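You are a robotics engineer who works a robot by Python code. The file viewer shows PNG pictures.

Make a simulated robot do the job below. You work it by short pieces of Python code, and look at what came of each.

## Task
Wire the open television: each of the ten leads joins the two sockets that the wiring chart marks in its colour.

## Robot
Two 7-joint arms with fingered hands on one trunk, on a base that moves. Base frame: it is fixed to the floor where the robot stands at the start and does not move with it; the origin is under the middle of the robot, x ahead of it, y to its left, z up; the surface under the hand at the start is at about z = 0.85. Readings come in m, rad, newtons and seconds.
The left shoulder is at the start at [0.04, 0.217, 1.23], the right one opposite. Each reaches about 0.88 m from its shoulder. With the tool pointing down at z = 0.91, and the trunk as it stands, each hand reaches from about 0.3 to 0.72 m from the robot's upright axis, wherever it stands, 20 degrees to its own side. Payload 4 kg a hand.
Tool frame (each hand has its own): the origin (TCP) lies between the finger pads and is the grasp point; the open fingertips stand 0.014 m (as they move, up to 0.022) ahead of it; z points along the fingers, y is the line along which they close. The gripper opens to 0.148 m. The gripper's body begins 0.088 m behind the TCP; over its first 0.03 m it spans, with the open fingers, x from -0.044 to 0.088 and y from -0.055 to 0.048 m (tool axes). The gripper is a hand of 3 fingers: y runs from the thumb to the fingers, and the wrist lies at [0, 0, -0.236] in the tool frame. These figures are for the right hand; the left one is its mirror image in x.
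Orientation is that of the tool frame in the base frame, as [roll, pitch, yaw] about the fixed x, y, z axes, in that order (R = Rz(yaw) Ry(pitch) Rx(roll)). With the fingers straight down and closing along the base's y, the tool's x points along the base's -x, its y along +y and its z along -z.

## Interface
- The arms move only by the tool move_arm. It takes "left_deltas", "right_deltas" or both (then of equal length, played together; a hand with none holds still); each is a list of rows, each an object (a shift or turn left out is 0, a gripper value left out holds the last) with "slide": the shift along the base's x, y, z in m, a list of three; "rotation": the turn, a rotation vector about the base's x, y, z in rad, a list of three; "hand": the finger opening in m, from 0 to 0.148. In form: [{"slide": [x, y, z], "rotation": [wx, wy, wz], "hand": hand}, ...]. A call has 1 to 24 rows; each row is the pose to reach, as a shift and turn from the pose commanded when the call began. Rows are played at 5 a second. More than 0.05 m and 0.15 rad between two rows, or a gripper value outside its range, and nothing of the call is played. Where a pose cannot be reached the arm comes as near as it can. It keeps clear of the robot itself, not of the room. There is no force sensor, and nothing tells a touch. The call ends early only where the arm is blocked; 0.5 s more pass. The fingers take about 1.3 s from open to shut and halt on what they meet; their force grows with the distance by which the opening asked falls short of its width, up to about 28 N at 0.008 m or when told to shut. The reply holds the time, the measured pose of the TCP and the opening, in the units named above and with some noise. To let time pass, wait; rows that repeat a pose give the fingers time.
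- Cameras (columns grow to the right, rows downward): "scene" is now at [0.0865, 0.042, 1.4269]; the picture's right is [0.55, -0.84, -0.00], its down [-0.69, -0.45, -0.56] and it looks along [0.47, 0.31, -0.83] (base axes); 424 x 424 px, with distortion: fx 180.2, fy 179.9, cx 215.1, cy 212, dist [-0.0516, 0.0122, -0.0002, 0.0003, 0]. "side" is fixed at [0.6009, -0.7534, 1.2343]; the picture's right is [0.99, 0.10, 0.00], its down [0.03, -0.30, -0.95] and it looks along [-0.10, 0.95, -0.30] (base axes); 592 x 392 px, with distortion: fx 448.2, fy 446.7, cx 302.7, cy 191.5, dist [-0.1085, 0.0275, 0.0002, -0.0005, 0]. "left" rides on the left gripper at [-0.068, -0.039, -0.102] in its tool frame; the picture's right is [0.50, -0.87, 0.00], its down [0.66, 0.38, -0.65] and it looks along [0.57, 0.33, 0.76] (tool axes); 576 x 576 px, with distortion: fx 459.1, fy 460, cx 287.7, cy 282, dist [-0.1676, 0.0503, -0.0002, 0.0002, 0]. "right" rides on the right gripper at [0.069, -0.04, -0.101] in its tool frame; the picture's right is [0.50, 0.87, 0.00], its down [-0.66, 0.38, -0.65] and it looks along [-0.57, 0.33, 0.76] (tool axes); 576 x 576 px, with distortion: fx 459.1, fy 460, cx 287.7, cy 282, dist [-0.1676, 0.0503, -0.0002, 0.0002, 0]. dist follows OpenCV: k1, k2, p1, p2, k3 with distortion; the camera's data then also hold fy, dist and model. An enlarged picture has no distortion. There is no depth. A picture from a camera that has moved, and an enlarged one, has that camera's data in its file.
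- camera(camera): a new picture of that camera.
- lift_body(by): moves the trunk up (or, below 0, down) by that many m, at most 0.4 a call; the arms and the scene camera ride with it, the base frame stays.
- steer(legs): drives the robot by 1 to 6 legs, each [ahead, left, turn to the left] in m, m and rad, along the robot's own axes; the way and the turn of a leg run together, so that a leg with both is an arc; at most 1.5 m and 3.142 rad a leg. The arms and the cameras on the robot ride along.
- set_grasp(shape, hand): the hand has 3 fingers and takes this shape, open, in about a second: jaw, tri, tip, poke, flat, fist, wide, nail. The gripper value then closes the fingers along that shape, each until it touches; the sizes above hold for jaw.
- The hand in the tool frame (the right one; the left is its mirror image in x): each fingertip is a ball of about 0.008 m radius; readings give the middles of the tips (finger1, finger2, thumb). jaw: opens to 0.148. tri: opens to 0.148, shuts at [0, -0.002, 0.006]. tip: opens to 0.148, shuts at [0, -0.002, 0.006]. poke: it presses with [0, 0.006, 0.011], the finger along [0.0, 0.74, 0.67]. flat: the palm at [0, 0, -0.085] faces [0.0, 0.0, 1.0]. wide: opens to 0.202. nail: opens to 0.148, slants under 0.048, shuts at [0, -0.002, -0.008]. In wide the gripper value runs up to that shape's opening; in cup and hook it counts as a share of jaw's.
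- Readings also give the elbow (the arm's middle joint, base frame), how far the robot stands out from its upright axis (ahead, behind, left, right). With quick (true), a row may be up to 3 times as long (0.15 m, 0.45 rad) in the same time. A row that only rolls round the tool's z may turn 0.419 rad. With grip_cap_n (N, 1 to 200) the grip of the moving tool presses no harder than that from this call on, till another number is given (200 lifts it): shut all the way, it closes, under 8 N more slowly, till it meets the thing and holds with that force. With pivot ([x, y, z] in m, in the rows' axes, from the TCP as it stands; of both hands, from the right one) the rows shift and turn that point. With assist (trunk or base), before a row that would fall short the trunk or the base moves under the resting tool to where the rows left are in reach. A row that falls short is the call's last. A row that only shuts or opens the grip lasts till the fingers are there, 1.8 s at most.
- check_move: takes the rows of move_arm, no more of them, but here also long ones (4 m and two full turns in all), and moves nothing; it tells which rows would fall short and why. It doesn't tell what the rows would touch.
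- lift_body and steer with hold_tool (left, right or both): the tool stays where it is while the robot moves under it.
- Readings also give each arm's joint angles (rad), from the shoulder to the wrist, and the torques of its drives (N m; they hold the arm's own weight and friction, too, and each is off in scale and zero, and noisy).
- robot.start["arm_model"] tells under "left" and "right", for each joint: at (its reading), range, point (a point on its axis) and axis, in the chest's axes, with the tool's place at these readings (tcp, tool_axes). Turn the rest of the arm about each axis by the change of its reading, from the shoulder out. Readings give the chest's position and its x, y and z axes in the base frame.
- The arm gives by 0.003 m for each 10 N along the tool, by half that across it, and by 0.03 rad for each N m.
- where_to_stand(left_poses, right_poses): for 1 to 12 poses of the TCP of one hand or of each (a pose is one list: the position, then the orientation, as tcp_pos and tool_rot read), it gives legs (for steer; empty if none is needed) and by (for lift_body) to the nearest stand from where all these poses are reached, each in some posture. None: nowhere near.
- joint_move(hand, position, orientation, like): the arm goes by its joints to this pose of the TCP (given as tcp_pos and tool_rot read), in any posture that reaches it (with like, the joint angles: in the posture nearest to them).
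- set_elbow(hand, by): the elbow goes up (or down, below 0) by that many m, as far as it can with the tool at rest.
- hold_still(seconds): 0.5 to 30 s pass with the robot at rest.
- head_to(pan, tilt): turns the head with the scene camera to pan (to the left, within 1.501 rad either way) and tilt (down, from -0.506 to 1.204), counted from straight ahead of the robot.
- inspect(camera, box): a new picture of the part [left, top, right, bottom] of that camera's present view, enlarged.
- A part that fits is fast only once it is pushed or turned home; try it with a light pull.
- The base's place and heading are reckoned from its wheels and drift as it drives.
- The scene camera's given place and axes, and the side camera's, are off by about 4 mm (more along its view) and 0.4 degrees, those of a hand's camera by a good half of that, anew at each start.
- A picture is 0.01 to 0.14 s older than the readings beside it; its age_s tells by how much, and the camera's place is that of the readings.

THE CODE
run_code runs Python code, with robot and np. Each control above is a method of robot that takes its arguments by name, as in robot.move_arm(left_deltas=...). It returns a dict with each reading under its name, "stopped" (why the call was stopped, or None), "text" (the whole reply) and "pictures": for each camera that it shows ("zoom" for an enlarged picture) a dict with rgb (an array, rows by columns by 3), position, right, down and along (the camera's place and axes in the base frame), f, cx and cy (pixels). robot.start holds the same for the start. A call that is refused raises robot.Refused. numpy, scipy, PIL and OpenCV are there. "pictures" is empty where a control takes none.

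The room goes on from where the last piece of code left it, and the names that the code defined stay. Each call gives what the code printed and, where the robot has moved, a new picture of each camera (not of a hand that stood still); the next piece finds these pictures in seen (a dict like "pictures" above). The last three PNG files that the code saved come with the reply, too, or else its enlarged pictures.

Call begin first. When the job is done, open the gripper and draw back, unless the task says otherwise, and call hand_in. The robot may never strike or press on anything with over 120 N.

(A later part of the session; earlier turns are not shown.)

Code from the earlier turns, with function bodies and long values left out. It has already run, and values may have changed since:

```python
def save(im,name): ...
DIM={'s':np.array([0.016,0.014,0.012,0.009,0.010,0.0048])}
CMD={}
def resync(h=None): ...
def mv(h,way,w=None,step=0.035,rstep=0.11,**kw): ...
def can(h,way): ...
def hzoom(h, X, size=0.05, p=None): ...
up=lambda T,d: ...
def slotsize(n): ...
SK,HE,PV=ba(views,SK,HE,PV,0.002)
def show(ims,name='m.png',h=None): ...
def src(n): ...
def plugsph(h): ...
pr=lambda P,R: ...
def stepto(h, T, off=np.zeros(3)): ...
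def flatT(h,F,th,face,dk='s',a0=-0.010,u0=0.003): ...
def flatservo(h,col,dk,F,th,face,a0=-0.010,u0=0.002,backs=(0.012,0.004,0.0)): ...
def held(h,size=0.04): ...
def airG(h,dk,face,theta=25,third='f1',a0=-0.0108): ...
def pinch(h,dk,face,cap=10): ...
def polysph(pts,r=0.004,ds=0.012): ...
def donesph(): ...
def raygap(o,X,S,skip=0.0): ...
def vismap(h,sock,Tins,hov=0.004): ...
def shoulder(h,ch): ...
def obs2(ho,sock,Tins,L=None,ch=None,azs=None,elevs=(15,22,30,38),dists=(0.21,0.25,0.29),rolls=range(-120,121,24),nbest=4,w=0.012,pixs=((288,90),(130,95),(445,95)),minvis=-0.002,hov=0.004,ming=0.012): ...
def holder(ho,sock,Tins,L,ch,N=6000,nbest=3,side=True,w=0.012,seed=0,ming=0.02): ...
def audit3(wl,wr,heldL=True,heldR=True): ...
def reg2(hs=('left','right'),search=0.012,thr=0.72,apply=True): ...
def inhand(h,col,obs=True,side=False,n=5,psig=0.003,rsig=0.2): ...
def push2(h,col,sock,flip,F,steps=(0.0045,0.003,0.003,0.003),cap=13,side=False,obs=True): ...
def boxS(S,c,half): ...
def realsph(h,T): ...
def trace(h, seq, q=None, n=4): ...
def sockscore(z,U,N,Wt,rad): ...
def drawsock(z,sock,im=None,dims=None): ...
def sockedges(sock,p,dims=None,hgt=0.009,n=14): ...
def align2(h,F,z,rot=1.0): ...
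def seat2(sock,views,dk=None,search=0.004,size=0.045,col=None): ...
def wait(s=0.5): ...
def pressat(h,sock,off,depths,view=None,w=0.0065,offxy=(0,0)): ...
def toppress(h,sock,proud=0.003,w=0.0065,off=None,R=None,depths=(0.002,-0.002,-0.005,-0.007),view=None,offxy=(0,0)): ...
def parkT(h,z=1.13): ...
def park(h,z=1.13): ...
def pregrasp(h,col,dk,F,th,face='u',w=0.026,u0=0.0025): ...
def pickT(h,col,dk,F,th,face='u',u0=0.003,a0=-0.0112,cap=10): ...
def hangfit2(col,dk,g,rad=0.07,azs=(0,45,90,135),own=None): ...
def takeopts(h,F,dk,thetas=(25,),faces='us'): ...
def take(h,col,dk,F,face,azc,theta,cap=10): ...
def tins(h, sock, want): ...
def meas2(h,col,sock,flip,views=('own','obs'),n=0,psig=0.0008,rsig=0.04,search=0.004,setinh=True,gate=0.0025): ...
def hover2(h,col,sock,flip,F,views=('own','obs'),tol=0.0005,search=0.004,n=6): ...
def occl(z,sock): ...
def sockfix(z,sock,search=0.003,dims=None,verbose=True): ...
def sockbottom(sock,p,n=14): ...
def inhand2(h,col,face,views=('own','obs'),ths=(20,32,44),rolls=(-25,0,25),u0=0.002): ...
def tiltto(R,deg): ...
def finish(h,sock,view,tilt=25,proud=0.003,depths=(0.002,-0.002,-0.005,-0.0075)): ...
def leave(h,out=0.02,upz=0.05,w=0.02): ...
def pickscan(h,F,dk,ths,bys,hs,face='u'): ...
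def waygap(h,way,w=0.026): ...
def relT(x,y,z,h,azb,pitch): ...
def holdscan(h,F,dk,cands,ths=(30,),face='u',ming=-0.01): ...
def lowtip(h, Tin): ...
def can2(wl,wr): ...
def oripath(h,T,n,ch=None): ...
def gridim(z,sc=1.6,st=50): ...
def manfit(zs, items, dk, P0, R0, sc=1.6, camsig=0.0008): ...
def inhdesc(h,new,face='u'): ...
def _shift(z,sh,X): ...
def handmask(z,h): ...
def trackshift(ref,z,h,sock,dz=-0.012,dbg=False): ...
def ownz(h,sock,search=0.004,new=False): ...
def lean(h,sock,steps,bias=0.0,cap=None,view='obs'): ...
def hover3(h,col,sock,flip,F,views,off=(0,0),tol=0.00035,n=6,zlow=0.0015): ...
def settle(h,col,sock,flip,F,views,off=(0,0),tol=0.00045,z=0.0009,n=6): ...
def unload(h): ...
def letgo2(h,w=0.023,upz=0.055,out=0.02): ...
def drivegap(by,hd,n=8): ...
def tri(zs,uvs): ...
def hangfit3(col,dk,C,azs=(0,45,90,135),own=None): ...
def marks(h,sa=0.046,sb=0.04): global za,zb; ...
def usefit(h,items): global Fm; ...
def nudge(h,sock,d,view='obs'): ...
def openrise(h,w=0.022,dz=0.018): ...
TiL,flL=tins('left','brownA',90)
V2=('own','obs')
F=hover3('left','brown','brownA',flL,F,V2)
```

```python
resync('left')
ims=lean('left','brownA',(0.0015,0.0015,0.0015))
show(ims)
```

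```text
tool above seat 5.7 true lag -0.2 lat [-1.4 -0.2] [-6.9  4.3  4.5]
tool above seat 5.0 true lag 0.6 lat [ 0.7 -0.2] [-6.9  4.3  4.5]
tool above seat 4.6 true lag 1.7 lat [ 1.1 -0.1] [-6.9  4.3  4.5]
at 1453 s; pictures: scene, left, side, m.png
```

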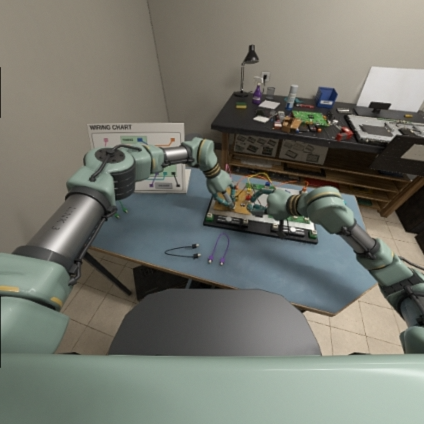

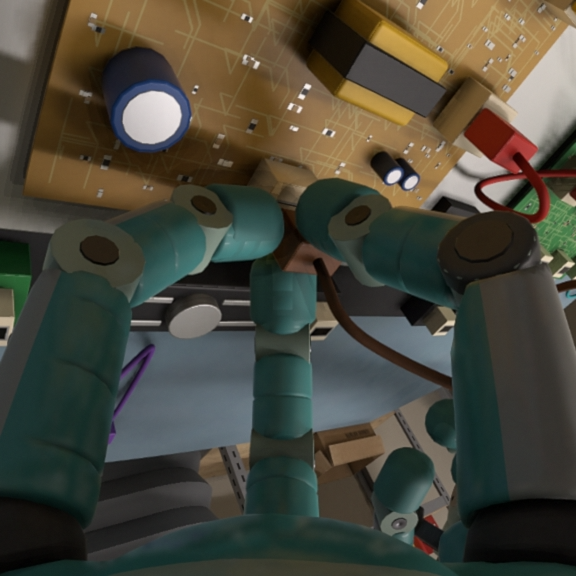

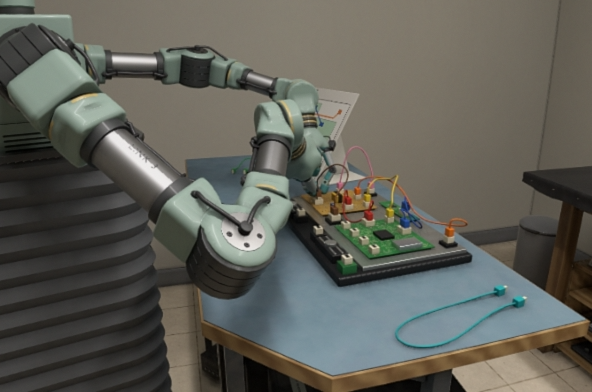

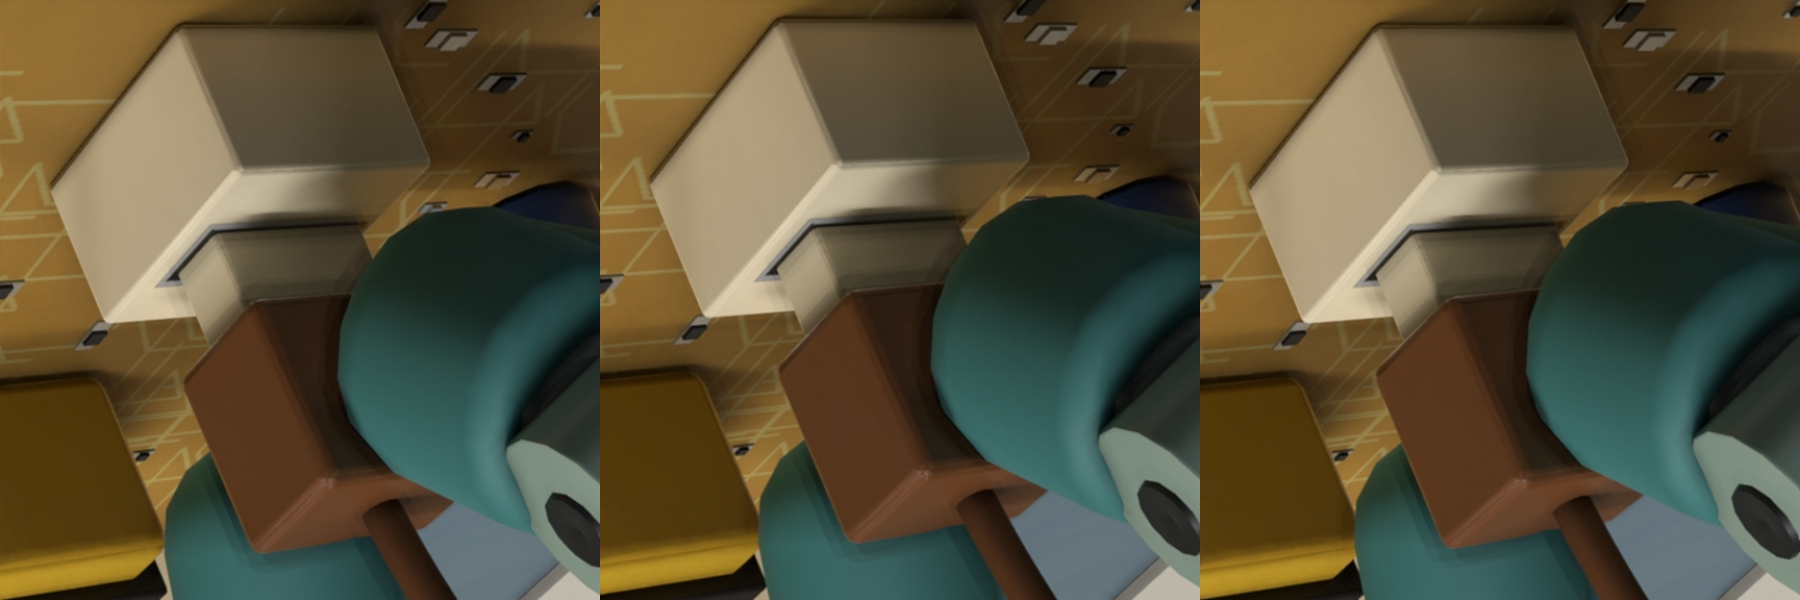

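```python
F=meas2('left','brown','brownA',flL,V2,rsig=0.02)
za=hzoom('left',SK['brownA']+[0,0,0.002],0.025);zb=hzoom('right',SK['brownA']+[0,0,0.002],0.025)
show(F['ims']);save(np.hstack([za['rgb'],zb['rgb']]),'a.png')
print(slotsize('brownA'),DIM)
```

```text
track n 32 [-0.1 -2.3] edge fix [0.7 0. ] sc 5/34 tip-slot [ 0.6  0.6 -1.4] rot [0.2 1.5 0.1] inl 87/114 cam [[-0.1, -2.3], [-1.0, 0.7]] vs hand [-0.5 -0.5  0. ] [0.2 1.3 0.3]
(0.0177, 0.0078) {'s': array([0.016 , 0.013 , 0.012 , 0.008 , 0.0097, 0.005 ]), 'l': array([0.016 , 0.0195, 0.0118, 0.008 , 0.016 , 0.006 ])}
at 1453 s; pictures: m.png, a.png
```

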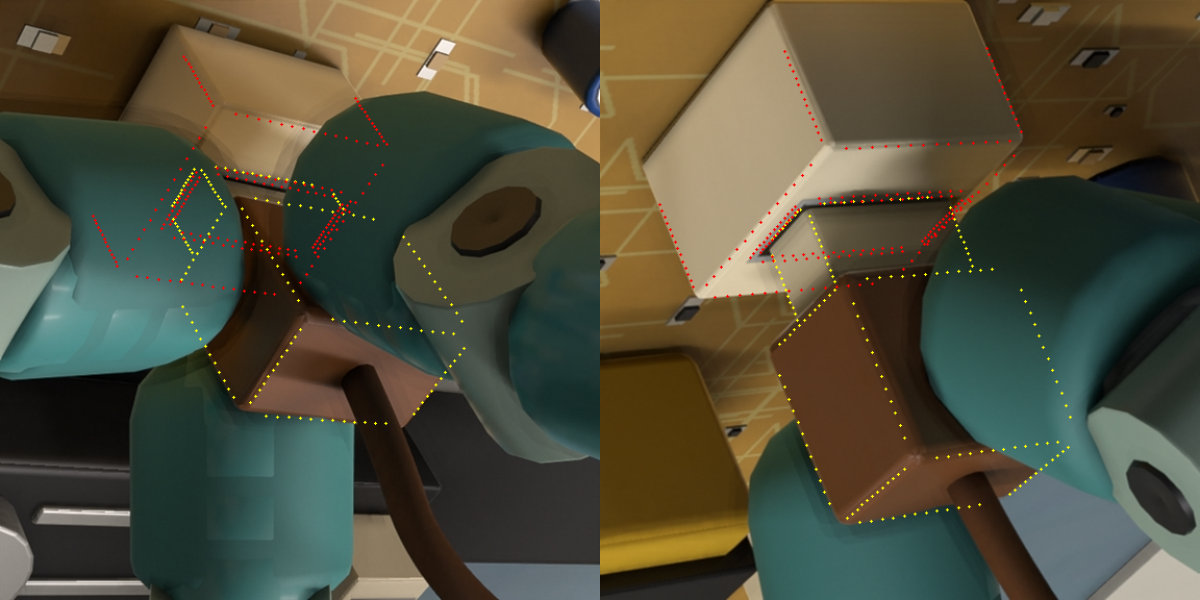

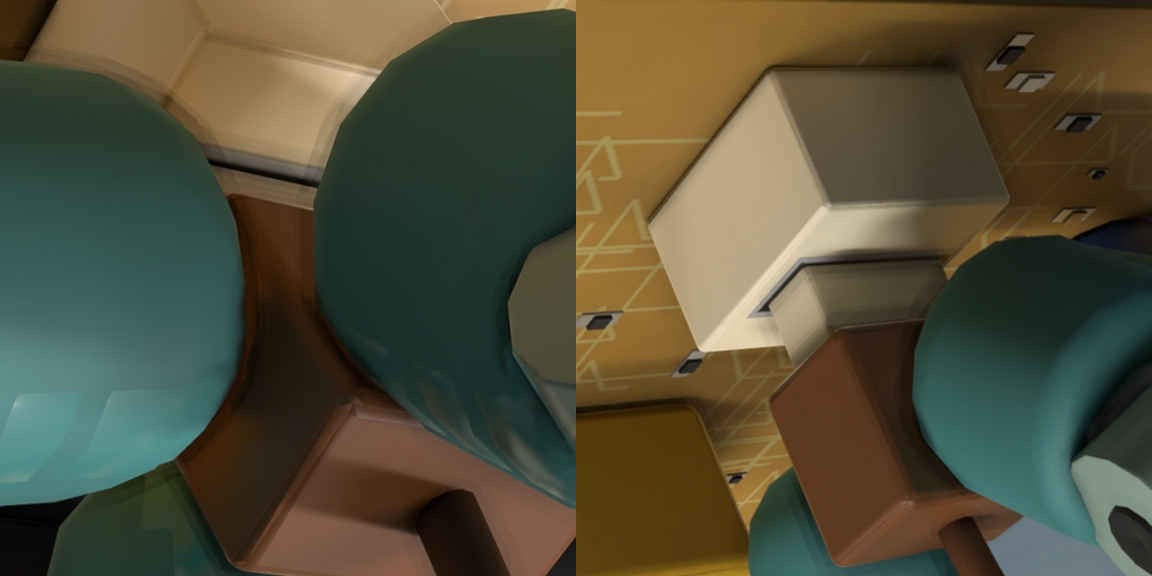

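```python
ims=[nudge('left','brownA',(0,-0.0005,0.001)),nudge('left','brownA',(0,-0.0007,0)),nudge('left','brownA',(0,0,-0.001))]
show(ims)
```

```text
tool above seat 4.6 true lag 0.6 lat [0.1 0.5]
tool above seat 5.1 true lag 1.1 lat [ 0.9 -0.4]
tool above seat 4.8 true lag 1.8 lat [ 0.7 -0.3]
at 1456 s; pictures: scene, side, m.png
```

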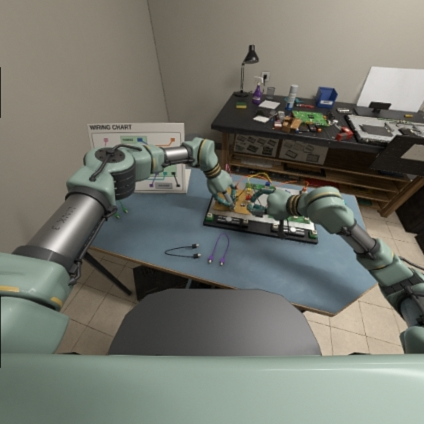

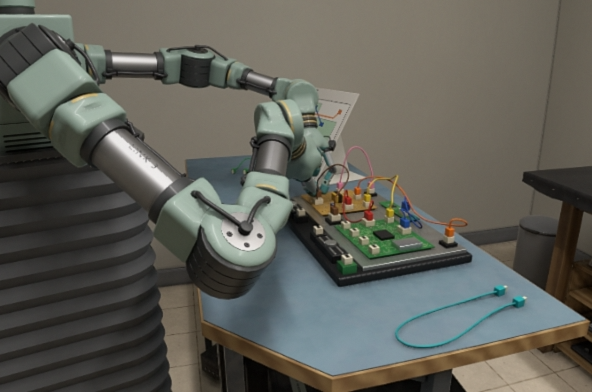

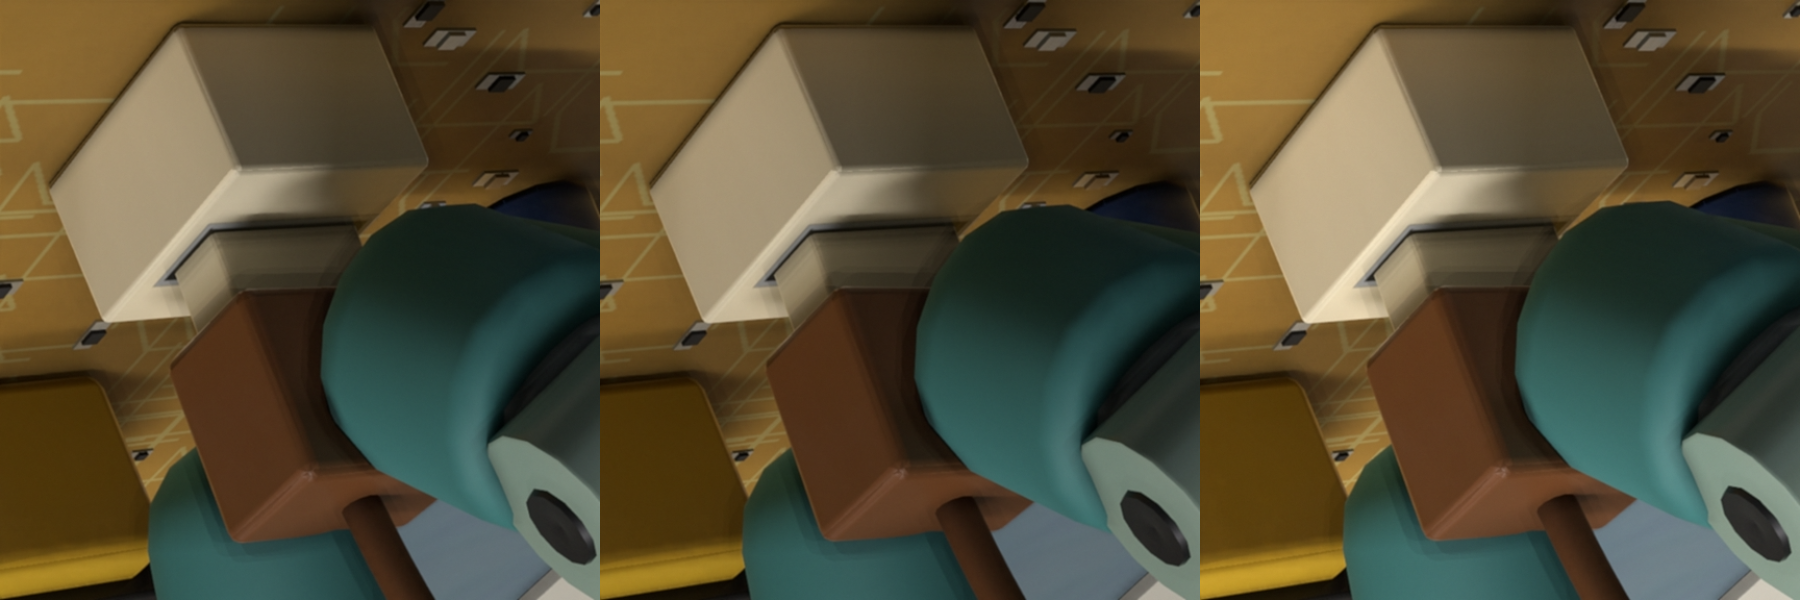

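```python
F=meas2('left','brown','brownA',flL,V2,rsig=0.04)
show(F['ims'])
```

```text
track n 35 [ 0.  -0.4] edge fix [ 0.  -0.1] sc 7/34 tip-slot [-0.2 -0.5 -1.9] rot [ 2.3  1.2 -0.2] inl 80/116 cam [[0.0, -0.4], [-0.9, 0.7]] vs hand [0.8 1.8 1.3] [ 2.  -0.3 -0.3]
at 1456 s; pictures: m.png
```

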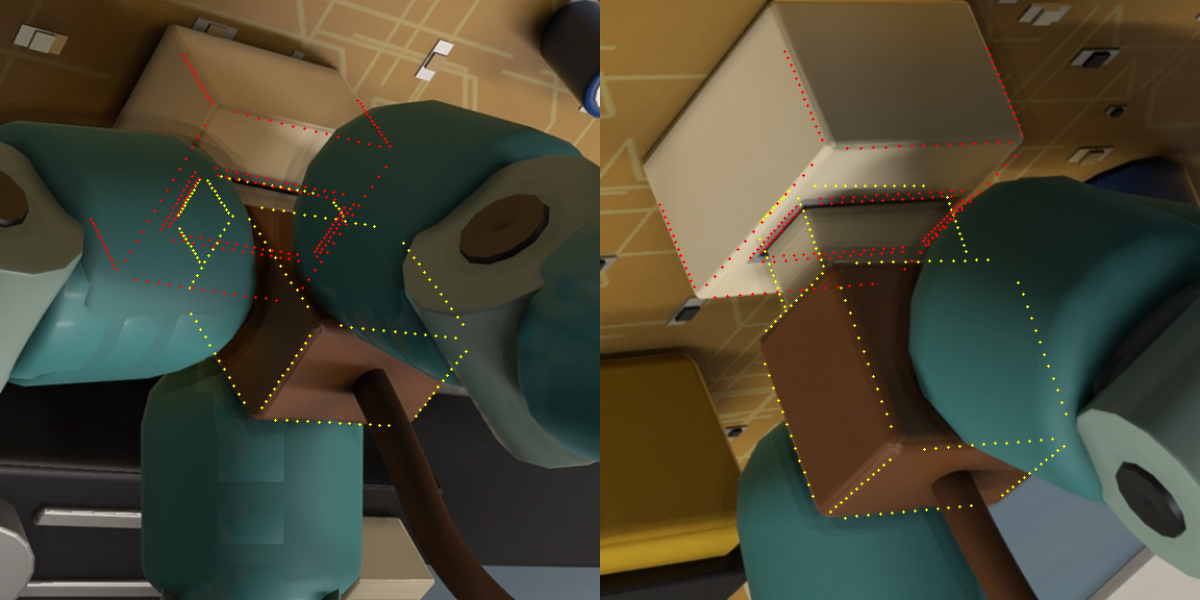

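```python
ims=[nudge('left','brownA',(0,0.0004,0))]
ims+=lean('left','brownA',(0.0015,0.0015),cap=12)
show(ims)
```

```text
tool above seat 6.6 true lag 1.9 lat [ 0.  -0.1]
tool above seat 6.1 true lag 2.9 lat [ 0.2 -0.1] [-5.5  3.3  4. ]
tool above seat 5.1 true lag 3.4 lat [-0.3  1.5] [-6.9  3.6  4.4]
at 1460 s; pictures: scene, side, m.png
```

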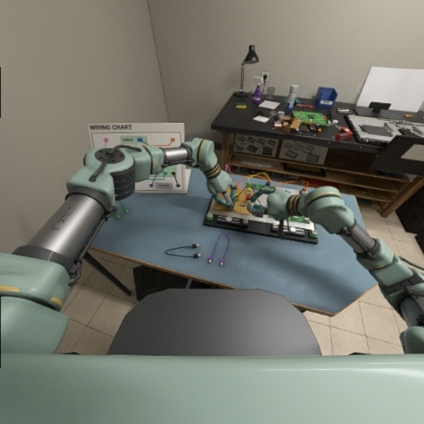

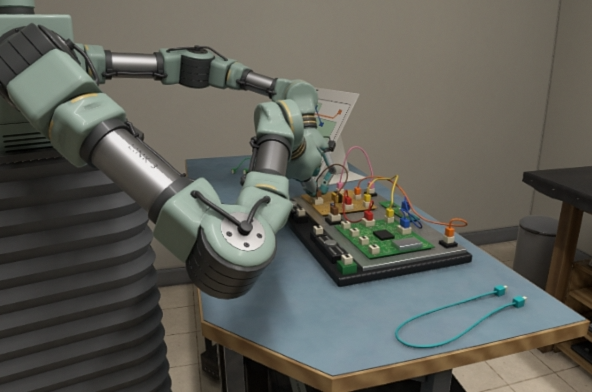

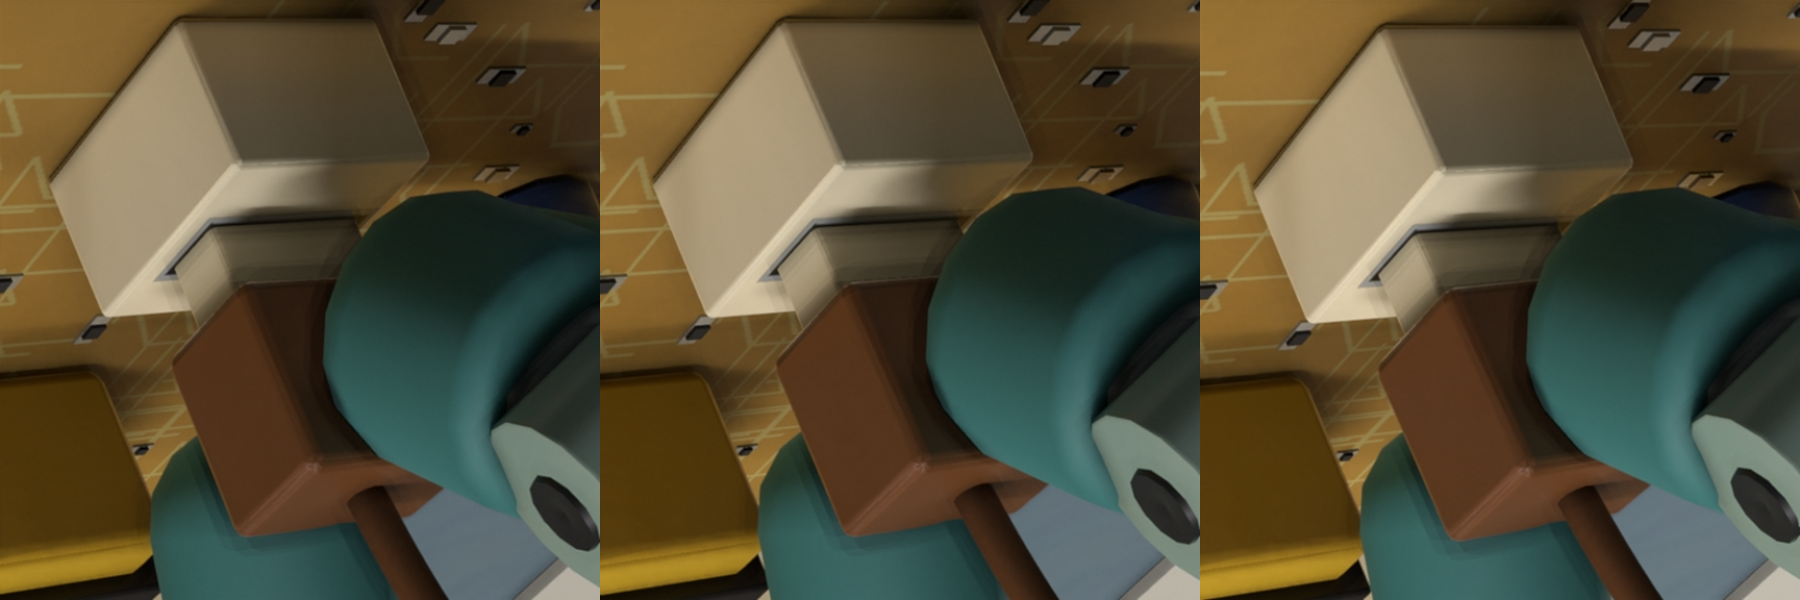

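```python
ims=lean('left','brownA',(0.0015,0.0012))
show(ims)
```

```text
tool above seat 4.3 true lag 4.1 lat [ 0.3 -0.1] [-5.6  4.   3.9]
tool above seat 3.9 true lag 4.9 lat [ 0.3 -0.2] [-5.6  4.   3.9]
at 1462 s; pictures: scene, side, m.png
```

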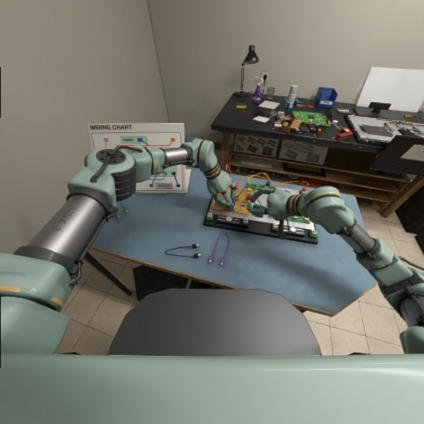

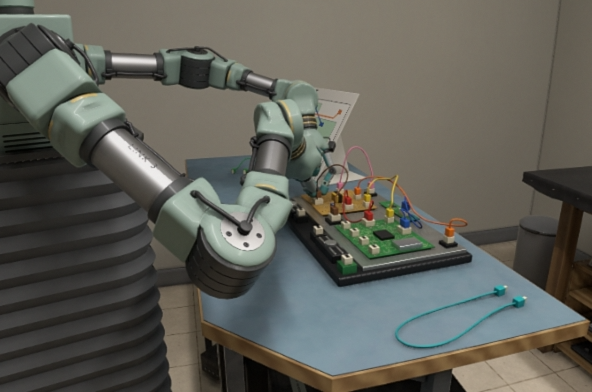

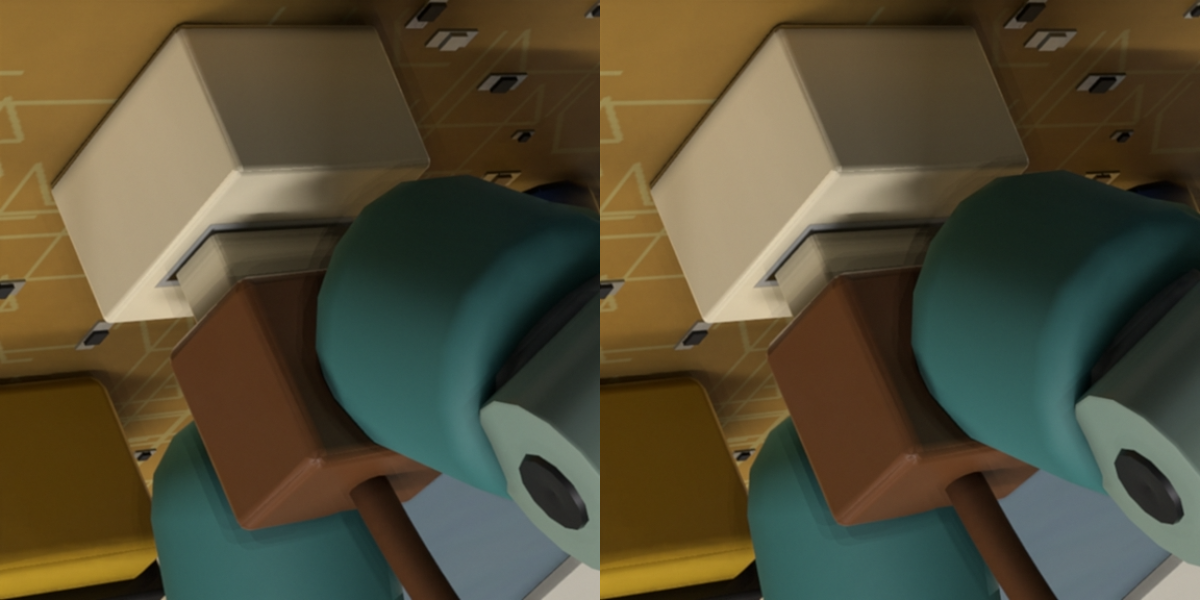

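```python
F=meas2('left','brown','brownA',flL,V2,rsig=0.06)
ims=[nudge('left','brownA',(0,-0.0005,-0.0012))]
show(F['ims']+ims)
```

```text
track n 33 [ 0.9 -1.2] edge fix [0.9 0.3] sc 4/34 tip-slot [-0.8 -0.6 -4.2] rot [-1.7  2.3  0.5] inl 76/90 cam [[0.9, -1.2], [-0.8, 2.2]] vs hand [-1.5 -1.7 -0.8] [-3.8  1.1  0.7]
tool above seat 1.2 true lag 4.9 lat [1.7 2.5]
at 1463 s; pictures: scene, side, m.png
```

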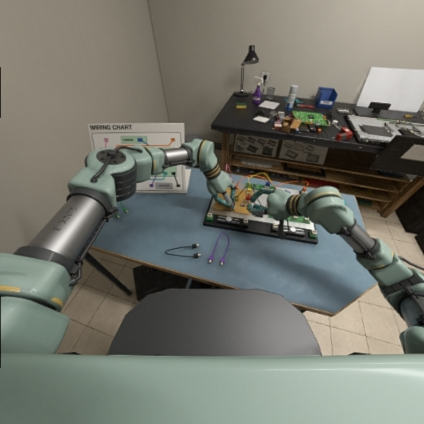

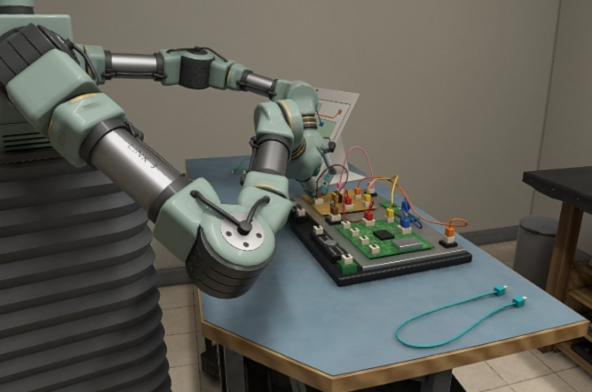

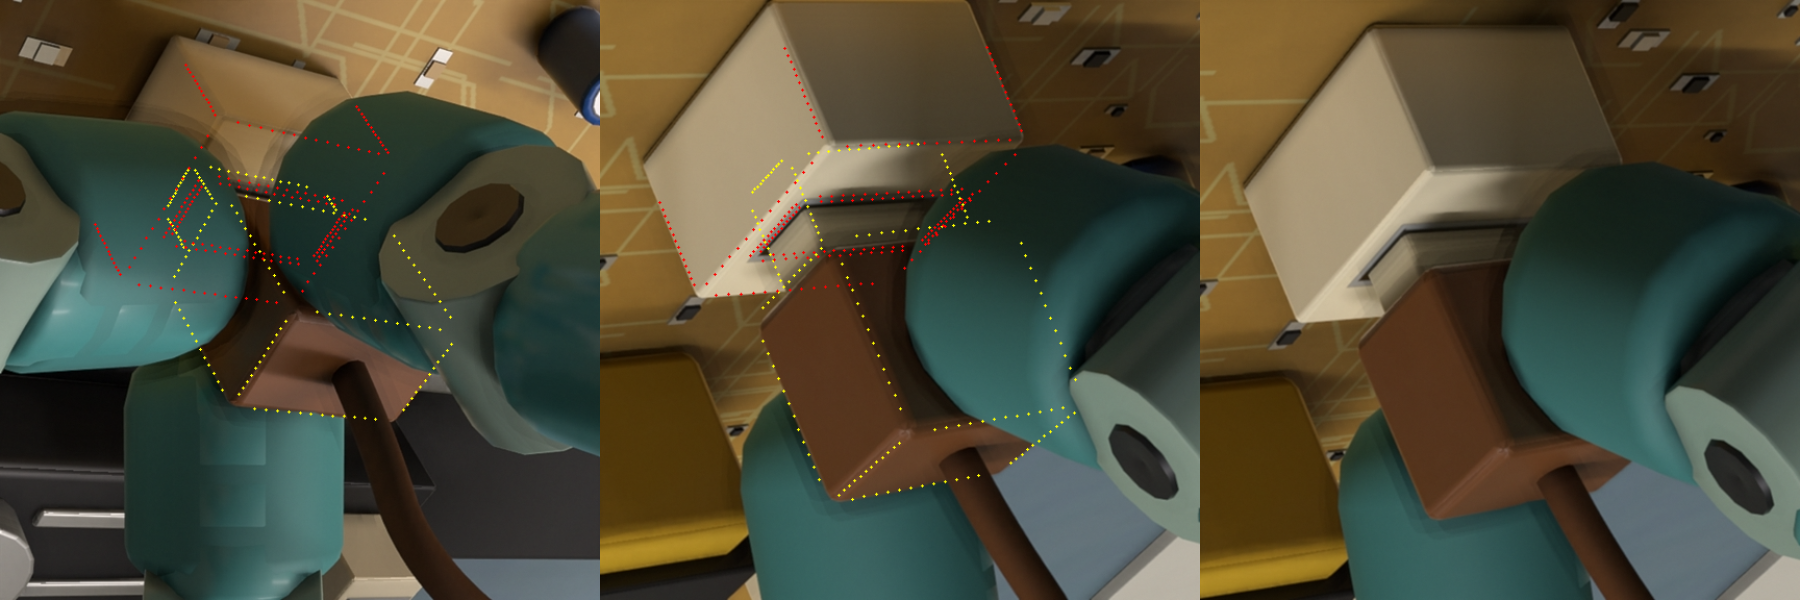

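```python
ims=[nudge('left','brownA',(0,-0.0004,-0.0012))]
ims+=[nudge('left','brownA',(0,0,-0.0008))]
show(ims)
```

```text
left at [0.5305 0.2698 0.9111] err mm [0.3 3.3 6.1] deg [-0.2 -0.2  0.2] w 0.0138
tool above seat 0.6 true lag 5.5 lat [-0.3  1.1]
left at [0.5303 0.2684 0.9099] err mm [0.2 1.9 5.7] deg [-0.1 -0.2  0.1] w 0.0138
tool above seat -0.2 true lag 5.5 lat [1.  1.8]
at 1465 s; pictures: scene, side, m.png
```

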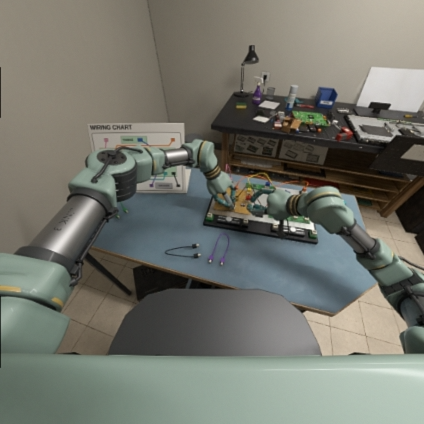

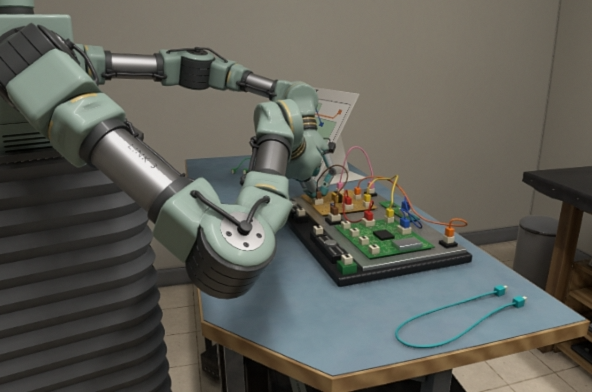

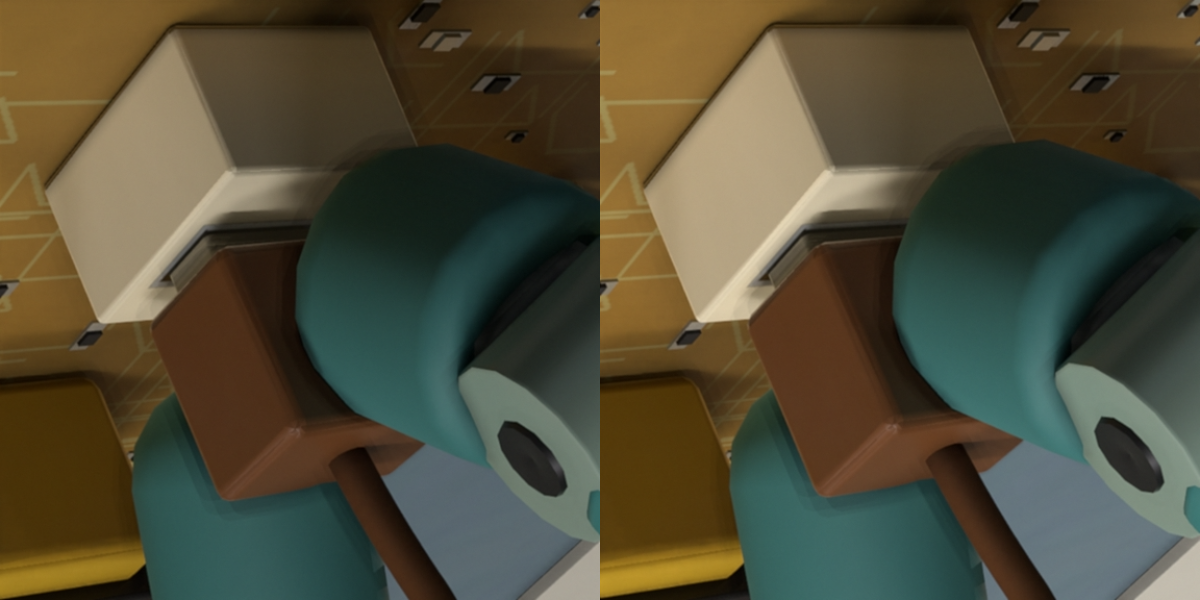

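```python
openrise('left',dz=0.02)
S=seat2('brownA',['right','left']);show(S['ims'])
```

```text
left over lag [-0.   0.7  1.2]
seat brownA [-0.5 -0.4  2.3] tilt [-0.8 -0.1 -0.9] inl 117/148 [[-0.8, 2.2], [0.7, -2.2]]
at 1470 s; pictures: scene, left, side, m.png
```

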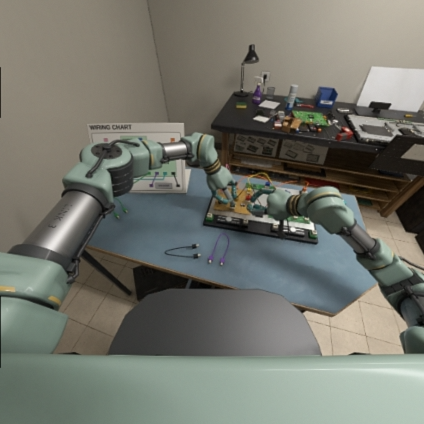

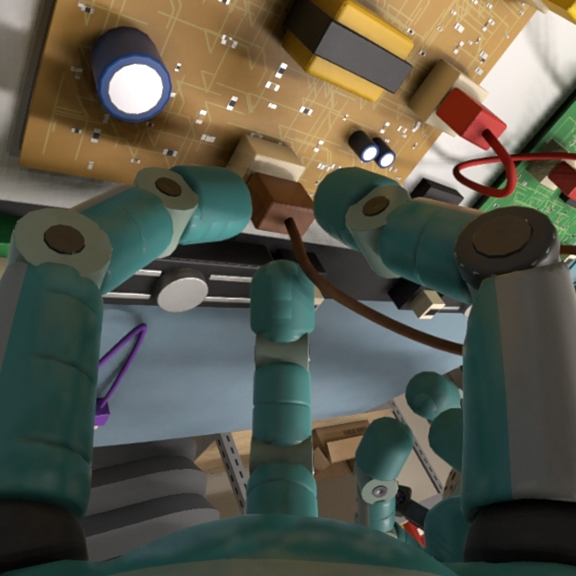

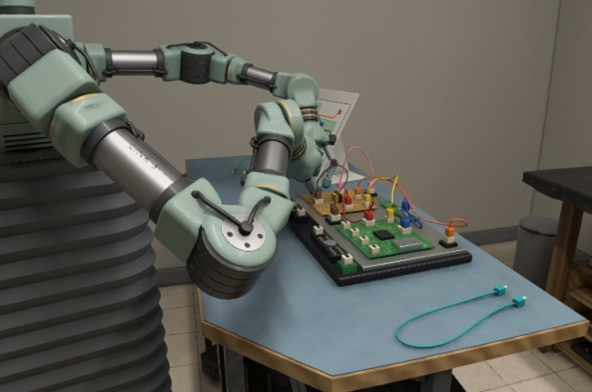

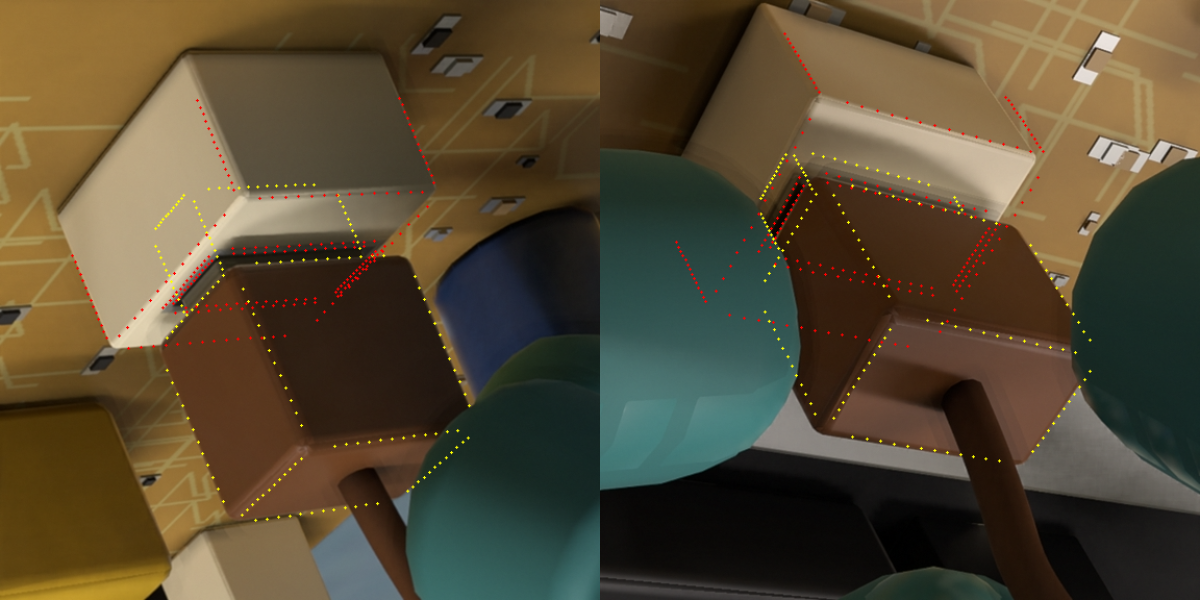

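```python
R14=tiltto(CMD['left'][1],14)
print(can2('left',[(CMD['left'][0]+[0,0,0.003],R14)]))
ims=toppress('left','brownA',proud=0.0023,R=R14,view='right',depths=(0.004,0.001,-0.002,-0.0045))
show(ims)
```

```text
Traceback (most recent call last):
  File "code349", line 2, in <module>
    print(can2('left',[(CMD['left'][0]+[0,0,0.003],R14)]))
          ~~~~^^^^^^^^^^^^^^^^^^^^^^^^^^^^^^^^^^^^^^^^^^^
  File "code249", line 5, in can2
    a=[np.linalg.norm(R2rv(T[1]@CMD[h][1].T)) for T in w_]
                           ~^^^
IndexError: string index out of range
at 1470 s; pictures: none, as the robot has not moved
```

```python
import inspect as _ins, types
out=[]
for k,v in list(globals().items()):
    if isinstance(v,types.FunctionType) and v.__globals__ is globals():
        try: out.append(k+str(_ins.signature(v))[:110])
        except: pass
print('; '.join(out))
```

```text
size=(0.03, 0.03), res=0.0001, interp=2); tvax(a); slotsize(n); slot_match(p, c, n, ex, ey, search=0.008, res=0.000125); corr(p, x); ba(views, SK, HE, PV, search, thr=0.85); zoomat(c, X, half, p=None); toolgrid(p, h=None, ps=None, plane='xz'); lookpose(h, X, dist, azim, elev, roll); okmove(h, way); orth(R); boxes(d); pin(p, X); raybox(o, X, lo, hi); edgepts(p, P, R, d, n=9, **kw); epos(E, d); classes(im, col); prep(p, col); regscore(ps, P, R, d); coarse(ps, P, R, d, flat=None, sp=0.004, sr=0.3, it=16, N=80, seed=0); refine(ps, P, R, d, fitdim=False, ranges=(0.0012, 0.0007, 0.0004, 0.0003), camsig=0.0006, prior=None, usef=True); draw(p, P, R, d, im=None, col=(255, 255, 0)); flatR(az, side=True); hc(p, h); desc(F); resync(h=None); _blend(h, k=0.2); run(rowsd, w=None, verbose=True, blend=0.2, **kw); mv(h, way, w=None, step=0.035, rstep=0.11, **kw); to(h, p=None, R=None, **kw); rel(h, d=(0, 0, 0),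 rv=(0, 0, 0), piv=None, **kw); grip(h, w, cap=None, n=1); tips(h); wait(s=0.5); can(h, way); toolfromcam(praw, h); hcam(h); hzoom(h, X, size=0.05, p=None); Trel(T, P, R); Tapp(T, P, R); Tinv(T); graspT(h, theta, third='thumb', a0=-0.012, u0=0.004, T=0.012); fitplug(zs, col, P, R, dk='s', flat=False, sp=0.004, sr=0.3, docoarse=True, **kw); show(ims, name='m.png', h=None); allik(h, P, R, n=60, ch=None, seed=0, reg=True); showsols(h, sols, k=4); jmove(h, P, R, like); pnp_slots(zs, x0=array([0., 0., 0., 0., 0., 0.]), search=0.006, thr=0.8, sig=(0.004, 0.008), only=None); szoom(X, size=0.09); flatprior(z0=0.8565, sz=0.0004, sr=0.01); basepose(); tow(p, c); W(x, y, z=0.0); V(P); drive(x, y, head); register(hs, search=0.012, apply=True); findhang(col, guess, pics, rad=0.06); hangR(saz); saz(R); fithang(zs, col, Ph, dk='s', starts=(0, 45, 90, 135), sp=0.003, sr=0.22, psig=0.004); hdesc(F); airT(h, theta, third='f1', a0=-0.0115, s0=-0.0015, Wd=0.013); viewpose(Ph, az, G, back=0.03, out=0.03); hangprior(P0=None, sp=0.002, sr=0.008); airservo(h, col, Ph, az, G, dk='s', n=2, back=0.0, tol=0.0007); toolR(h, az, theta, third); blobs(p, col, dist, kmm=0.007); locate(col, guess, pics, rad=0.09); pr(P, R); qcost(h, qj, q0, wd=0.12); bestq(h, P, R, q0=None, branch=None, n=14, wd=0.12); plan(h, P, R, lift=0.0, verbose=True); goto(h, P, R, lift=0.0, jm=False, **kw); flipto(R, Rref); track(h, col, F, dk='s', size=0.05, extra=(), sp=0.0015, sr=0.06, psig=0.003); servo(h, col, F, G, dk='s', n=2, back=0.0, tol=0.0008, maxd=0.03, mininl=40, fixR=None); handsph(h, w=0.014); sph(h, T, w=0.014); armsph(h, qj, ch=None); gapSS(A, B); seggap(S, a, b); boxgap(S, lo, hi); tvgap(S, top=0.897); chartgap(S); tablegap(S); obspose(h, X, dist, azim, elev, roll, pix=(288, 95)); chestat(x, y, head, z=None); sockT(n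, flip, dz=0.0); toolfor(T, Tin); reach(h, T, ch, branch=None, q0=None); edir(h); exitpt(h, T); cordneed(TL_, TR_); findobs(ho, X, Tins, L=None, ch=None, azs=None, w=0.014, top=0.9, nbest=3, dists=(0.2, 0.23, 0.26), elevs=(15, 25, 35; can2(wl, wr); lerpT(A, B, t); rows2(wl, wr, step=0.03, rstep=0.1); audit2(wl, wr); mv2(wl, wr, step=0.03, rstep=0.1, **kw); up(T, d); hfix(h, verbose=False); zfix(p2, X, size); multifit(zs, col, P, R, dk='s', camsig=0.0005, n=6, sp=0.0012, sr=0.08, psig=0.002, rsig=0.15, dd=0.0016); measure(h, col, dk, sock, flip, obs=None, side=False, n=3, size=0.045, psig=0.0015, rsig=0.08, verbose=True); align(h, F, z, rot=True, **kw); _edgepts0(p, P, R, d, n=9, bev=(0.00022, 8e-05)); turn(head, hold='both'); hover(h, col, dk, sock, flip, F, obs=True, side=False, tol=0.00055); push(h, col, dk, sock, flip, F, obs=True, side=False, maxpush=0.021); release(h, w=0.028, ease=0.004, out=0.04, upz=0.05); seat(sock, hs, dk='s', side=False); flatten(R); flatF(F, dk); pickflat(h, col, dk, F, theta, third='f1', a0=None, u0=None, w=0.027, cap=8, start=0.05); holdR(h, azb, pitch); findhanging(h, col, dk, g, rad=0.08, move=True, az=None, C=None); airG(h, dk, face, theta=25, third='f1', a0=-0.0108); faceaz(R, face); airtake(h, col, dk, F, face='u', azc=None, theta=25, cap=10, w=None, close=True, dry=False); shut(h, F, cap=10); czoom(X, half=36); lookat(h, g, az=None, theta=48, back=0.09); re(h); two(h, wh, wo); letgo(h, zt=1.19, dy=0.13, dz=-0.08); fitany(zs, col, C, dk, nstart=5, N=1500, maxtilt=100, camsig=0.002); masks(p, C); src(n); manual(z, pts, dk, P0, R0, scale=1.0); headings(h, T, hs=range(-40, 41, 5)); oripath(h, T, n, ch=None); plan2(TLg, TRg, L=None, n=10, top=0.93, tries=3, verbose=True); elbow(h); raise_elbow(h, z=1.2); upright(R); dW(x, y, z=0); look3(h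, ho, S, side=True, size=0.05); _show(ims, name='m.png', h=None); bx_(by); stand(by, head, hold='both', bx=None); stands(h, T, bys=(-0.2, -0.1, 0.0, 0.1), hs=range(-45, 46, 15)); hangfit(col, dk, g, rad=0.07, extra=()); takeopts(h, F, dk, thetas=(25,), faces='us'); jlegs(h, T, q1, ts=(0.3, 0.72)); wristsph(h, qj, ch=None); cat(*S); fullsph(h, T, w=0.014, qj=None, ch=None); plugsph(h); rolledT(P, a, roll, th, u0, w=0.024); stepto(h, T, off=array([0., 0., 0.])); flatT(h, F, th, face, dk='s', a0=-0.01, u0=0.003); flatservo(h, col, dk, F, th, face, a0=-0.01, u0=0.002, backs=(0.012, 0.004, 0.0)); held(h, size=0.04); _airG(h, dk, face, theta=25, third='f1', a0=-0.0115); pinch(h, dk, face, cap=10); polysph(pts, r=0.004, ds=0.012); donesph(); raygap(o, X, S, skip=0.0); obs2(ho, sock, Tins, L=None, ch=None, azs=None, elevs=(15, 22, 30, 38), dists=(0.21, 0.25, 0.29), rolls=range(-120; vismap(h, sock, Tins, hov=0.004); shoulder(h, ch); holder(ho, sock, Tins, L, ch, N=6000, nbest=3, side=True, w=0.012, seed=0, ming=0.02); audit3(wl, wr, heldL=True, heldR=True); reg2(hs=('left', 'right'), search=0.012, thr=0.72, apply=True); inhand(h, col, obs=True, side=False, n=5, psig=0.003, rsig=0.2); push2(h, col, sock, flip, F, steps=(0.0045, 0.003, 0.003, 0.003), cap=13, side=False, obs=True); boxS(S, c, half); realsph(h, T); trace(h, seq, q=None, n=4); sockedges(sock, p, dims=None, hgt=0.009, n=14); sockscore(z, U, N, Wt, rad); sockfix(z, sock, search=0.003, dims=None, verbose=True); drawsock(z, sock, im=None, dims=None); meas2(h, col, sock, flip, views=('own', 'obs'), n=0, new=False, psig=0.0008, rsig=0.04, search=0.004, setinh=True, ; occl(z, sock); align2(h, F, z, rot=1.0); seat2(sock, views, dk=None, search=0.004, size=0.045, col=None); toppress(h, sock, proud=0.003, w=0.0065, off=None, R=None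, depths=(0.002, -0.002, -0.005, -0.007), view=None, offxy=(0; _wait(s=0.5); pressat(h, sock, off, depths, view=None, w=0.0065, offxy=(0, 0)); parkT(h, z=1.13); park(h, z=1.13); pregrasp(h, col, dk, F, th, face='u', w=0.026, u0=0.0025); pickT(h, col, dk, F, th, face='u', u0=0.003, a0=-0.0112, cap=10); hangfit2(col, dk, g, rad=0.07, azs=(0, 45, 90, 135), own=None); take(h, col, dk, F, face, azc, theta, cap=10); tins(h, sock, want); hover2(h, col, sock, flip, F, views=('own', 'obs'), tol=0.0005, search=0.004, n=6); _occl(z, sock); sockbottom(sock, p, n=14); inhand2(h, col, face, views=('own', 'obs'), ths=(20, 32, 44), rolls=(-25, 0, 25), u0=0.002); tiltto(R, deg); finish(h, sock, view, tilt=25, proud=0.003, depths=(0.002, -0.002, -0.005, -0.0075)); leave(h, out=0.02, upz=0.05, w=0.02); pickscan(h, F, dk, ths, bys, hs, face='u'); waygap(h, way, w=0.026); relT(x, y, z, h, azb, pitch); holdscan(h, F, dk, cands, ths=(30,), face='u', ming=-0.01); lowtip(h, Tin); _can2(wl, wr); gridim(z, sc=1.6, st=50); manfit(zs, items, dk, P0, R0, sc=1.6, camsig=0.0008); inhdesc(h, new, face='u'); _shift(z, sh, X); handmask(z, h); trackshift(ref, z, h, sock, dz=np.float64(-0.0119), dbg=False); ownz(h, sock, search=0.004, new=False); lean(h, sock, steps, bias=0.0, cap=None, view='obs'); hover3(h, col, sock, flip, F, views, off=(0, 0), tol=0.00035, n=6, zlow=0.0015); settle(h, col, sock, flip, F, views, off=(0, 0), tol=0.00045, z=0.0009, n=6); unload(h); letgo2(h, w=0.023, upz=0.055, out=0.02); drivegap(by, hd, n=8); hangfit3(col, dk, C, azs=(0, 45, 90, 135), own=None); marks(h, sa=0.046, sb=0.04); usefit(h, items); nudge(h, sock, d, view='obs'); openrise(h, w=0.022, dz=0.018)
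at 1470 s; pictures: none, as the robot has not moved
```

```python
R14=tiltto(CMD['left'][1],14)
print(can('left',[(CMD['left'][0]+[0,0,0.003],R14)]))
ims=toppress('left','brownA',proud=0.0023,R=R14,view='right',depths=(0.004,0.001,-0.002,-0.0045))
show(ims)
```

```text
(True, 'every row is in reach')
tilt 14 off 1.4
cmd 4.0 at 4.2 lat [-0.2 -0.6]
cmd 1.0 at 1.9 lat [-0.4  1.5]
cmd -2.0 at 1.6 lat [1.6 1.7]
cmd -4.5 at -0.2 lat [-0.3  1.4]
at 1487 s; pictures: scene, left, side, m.png
```

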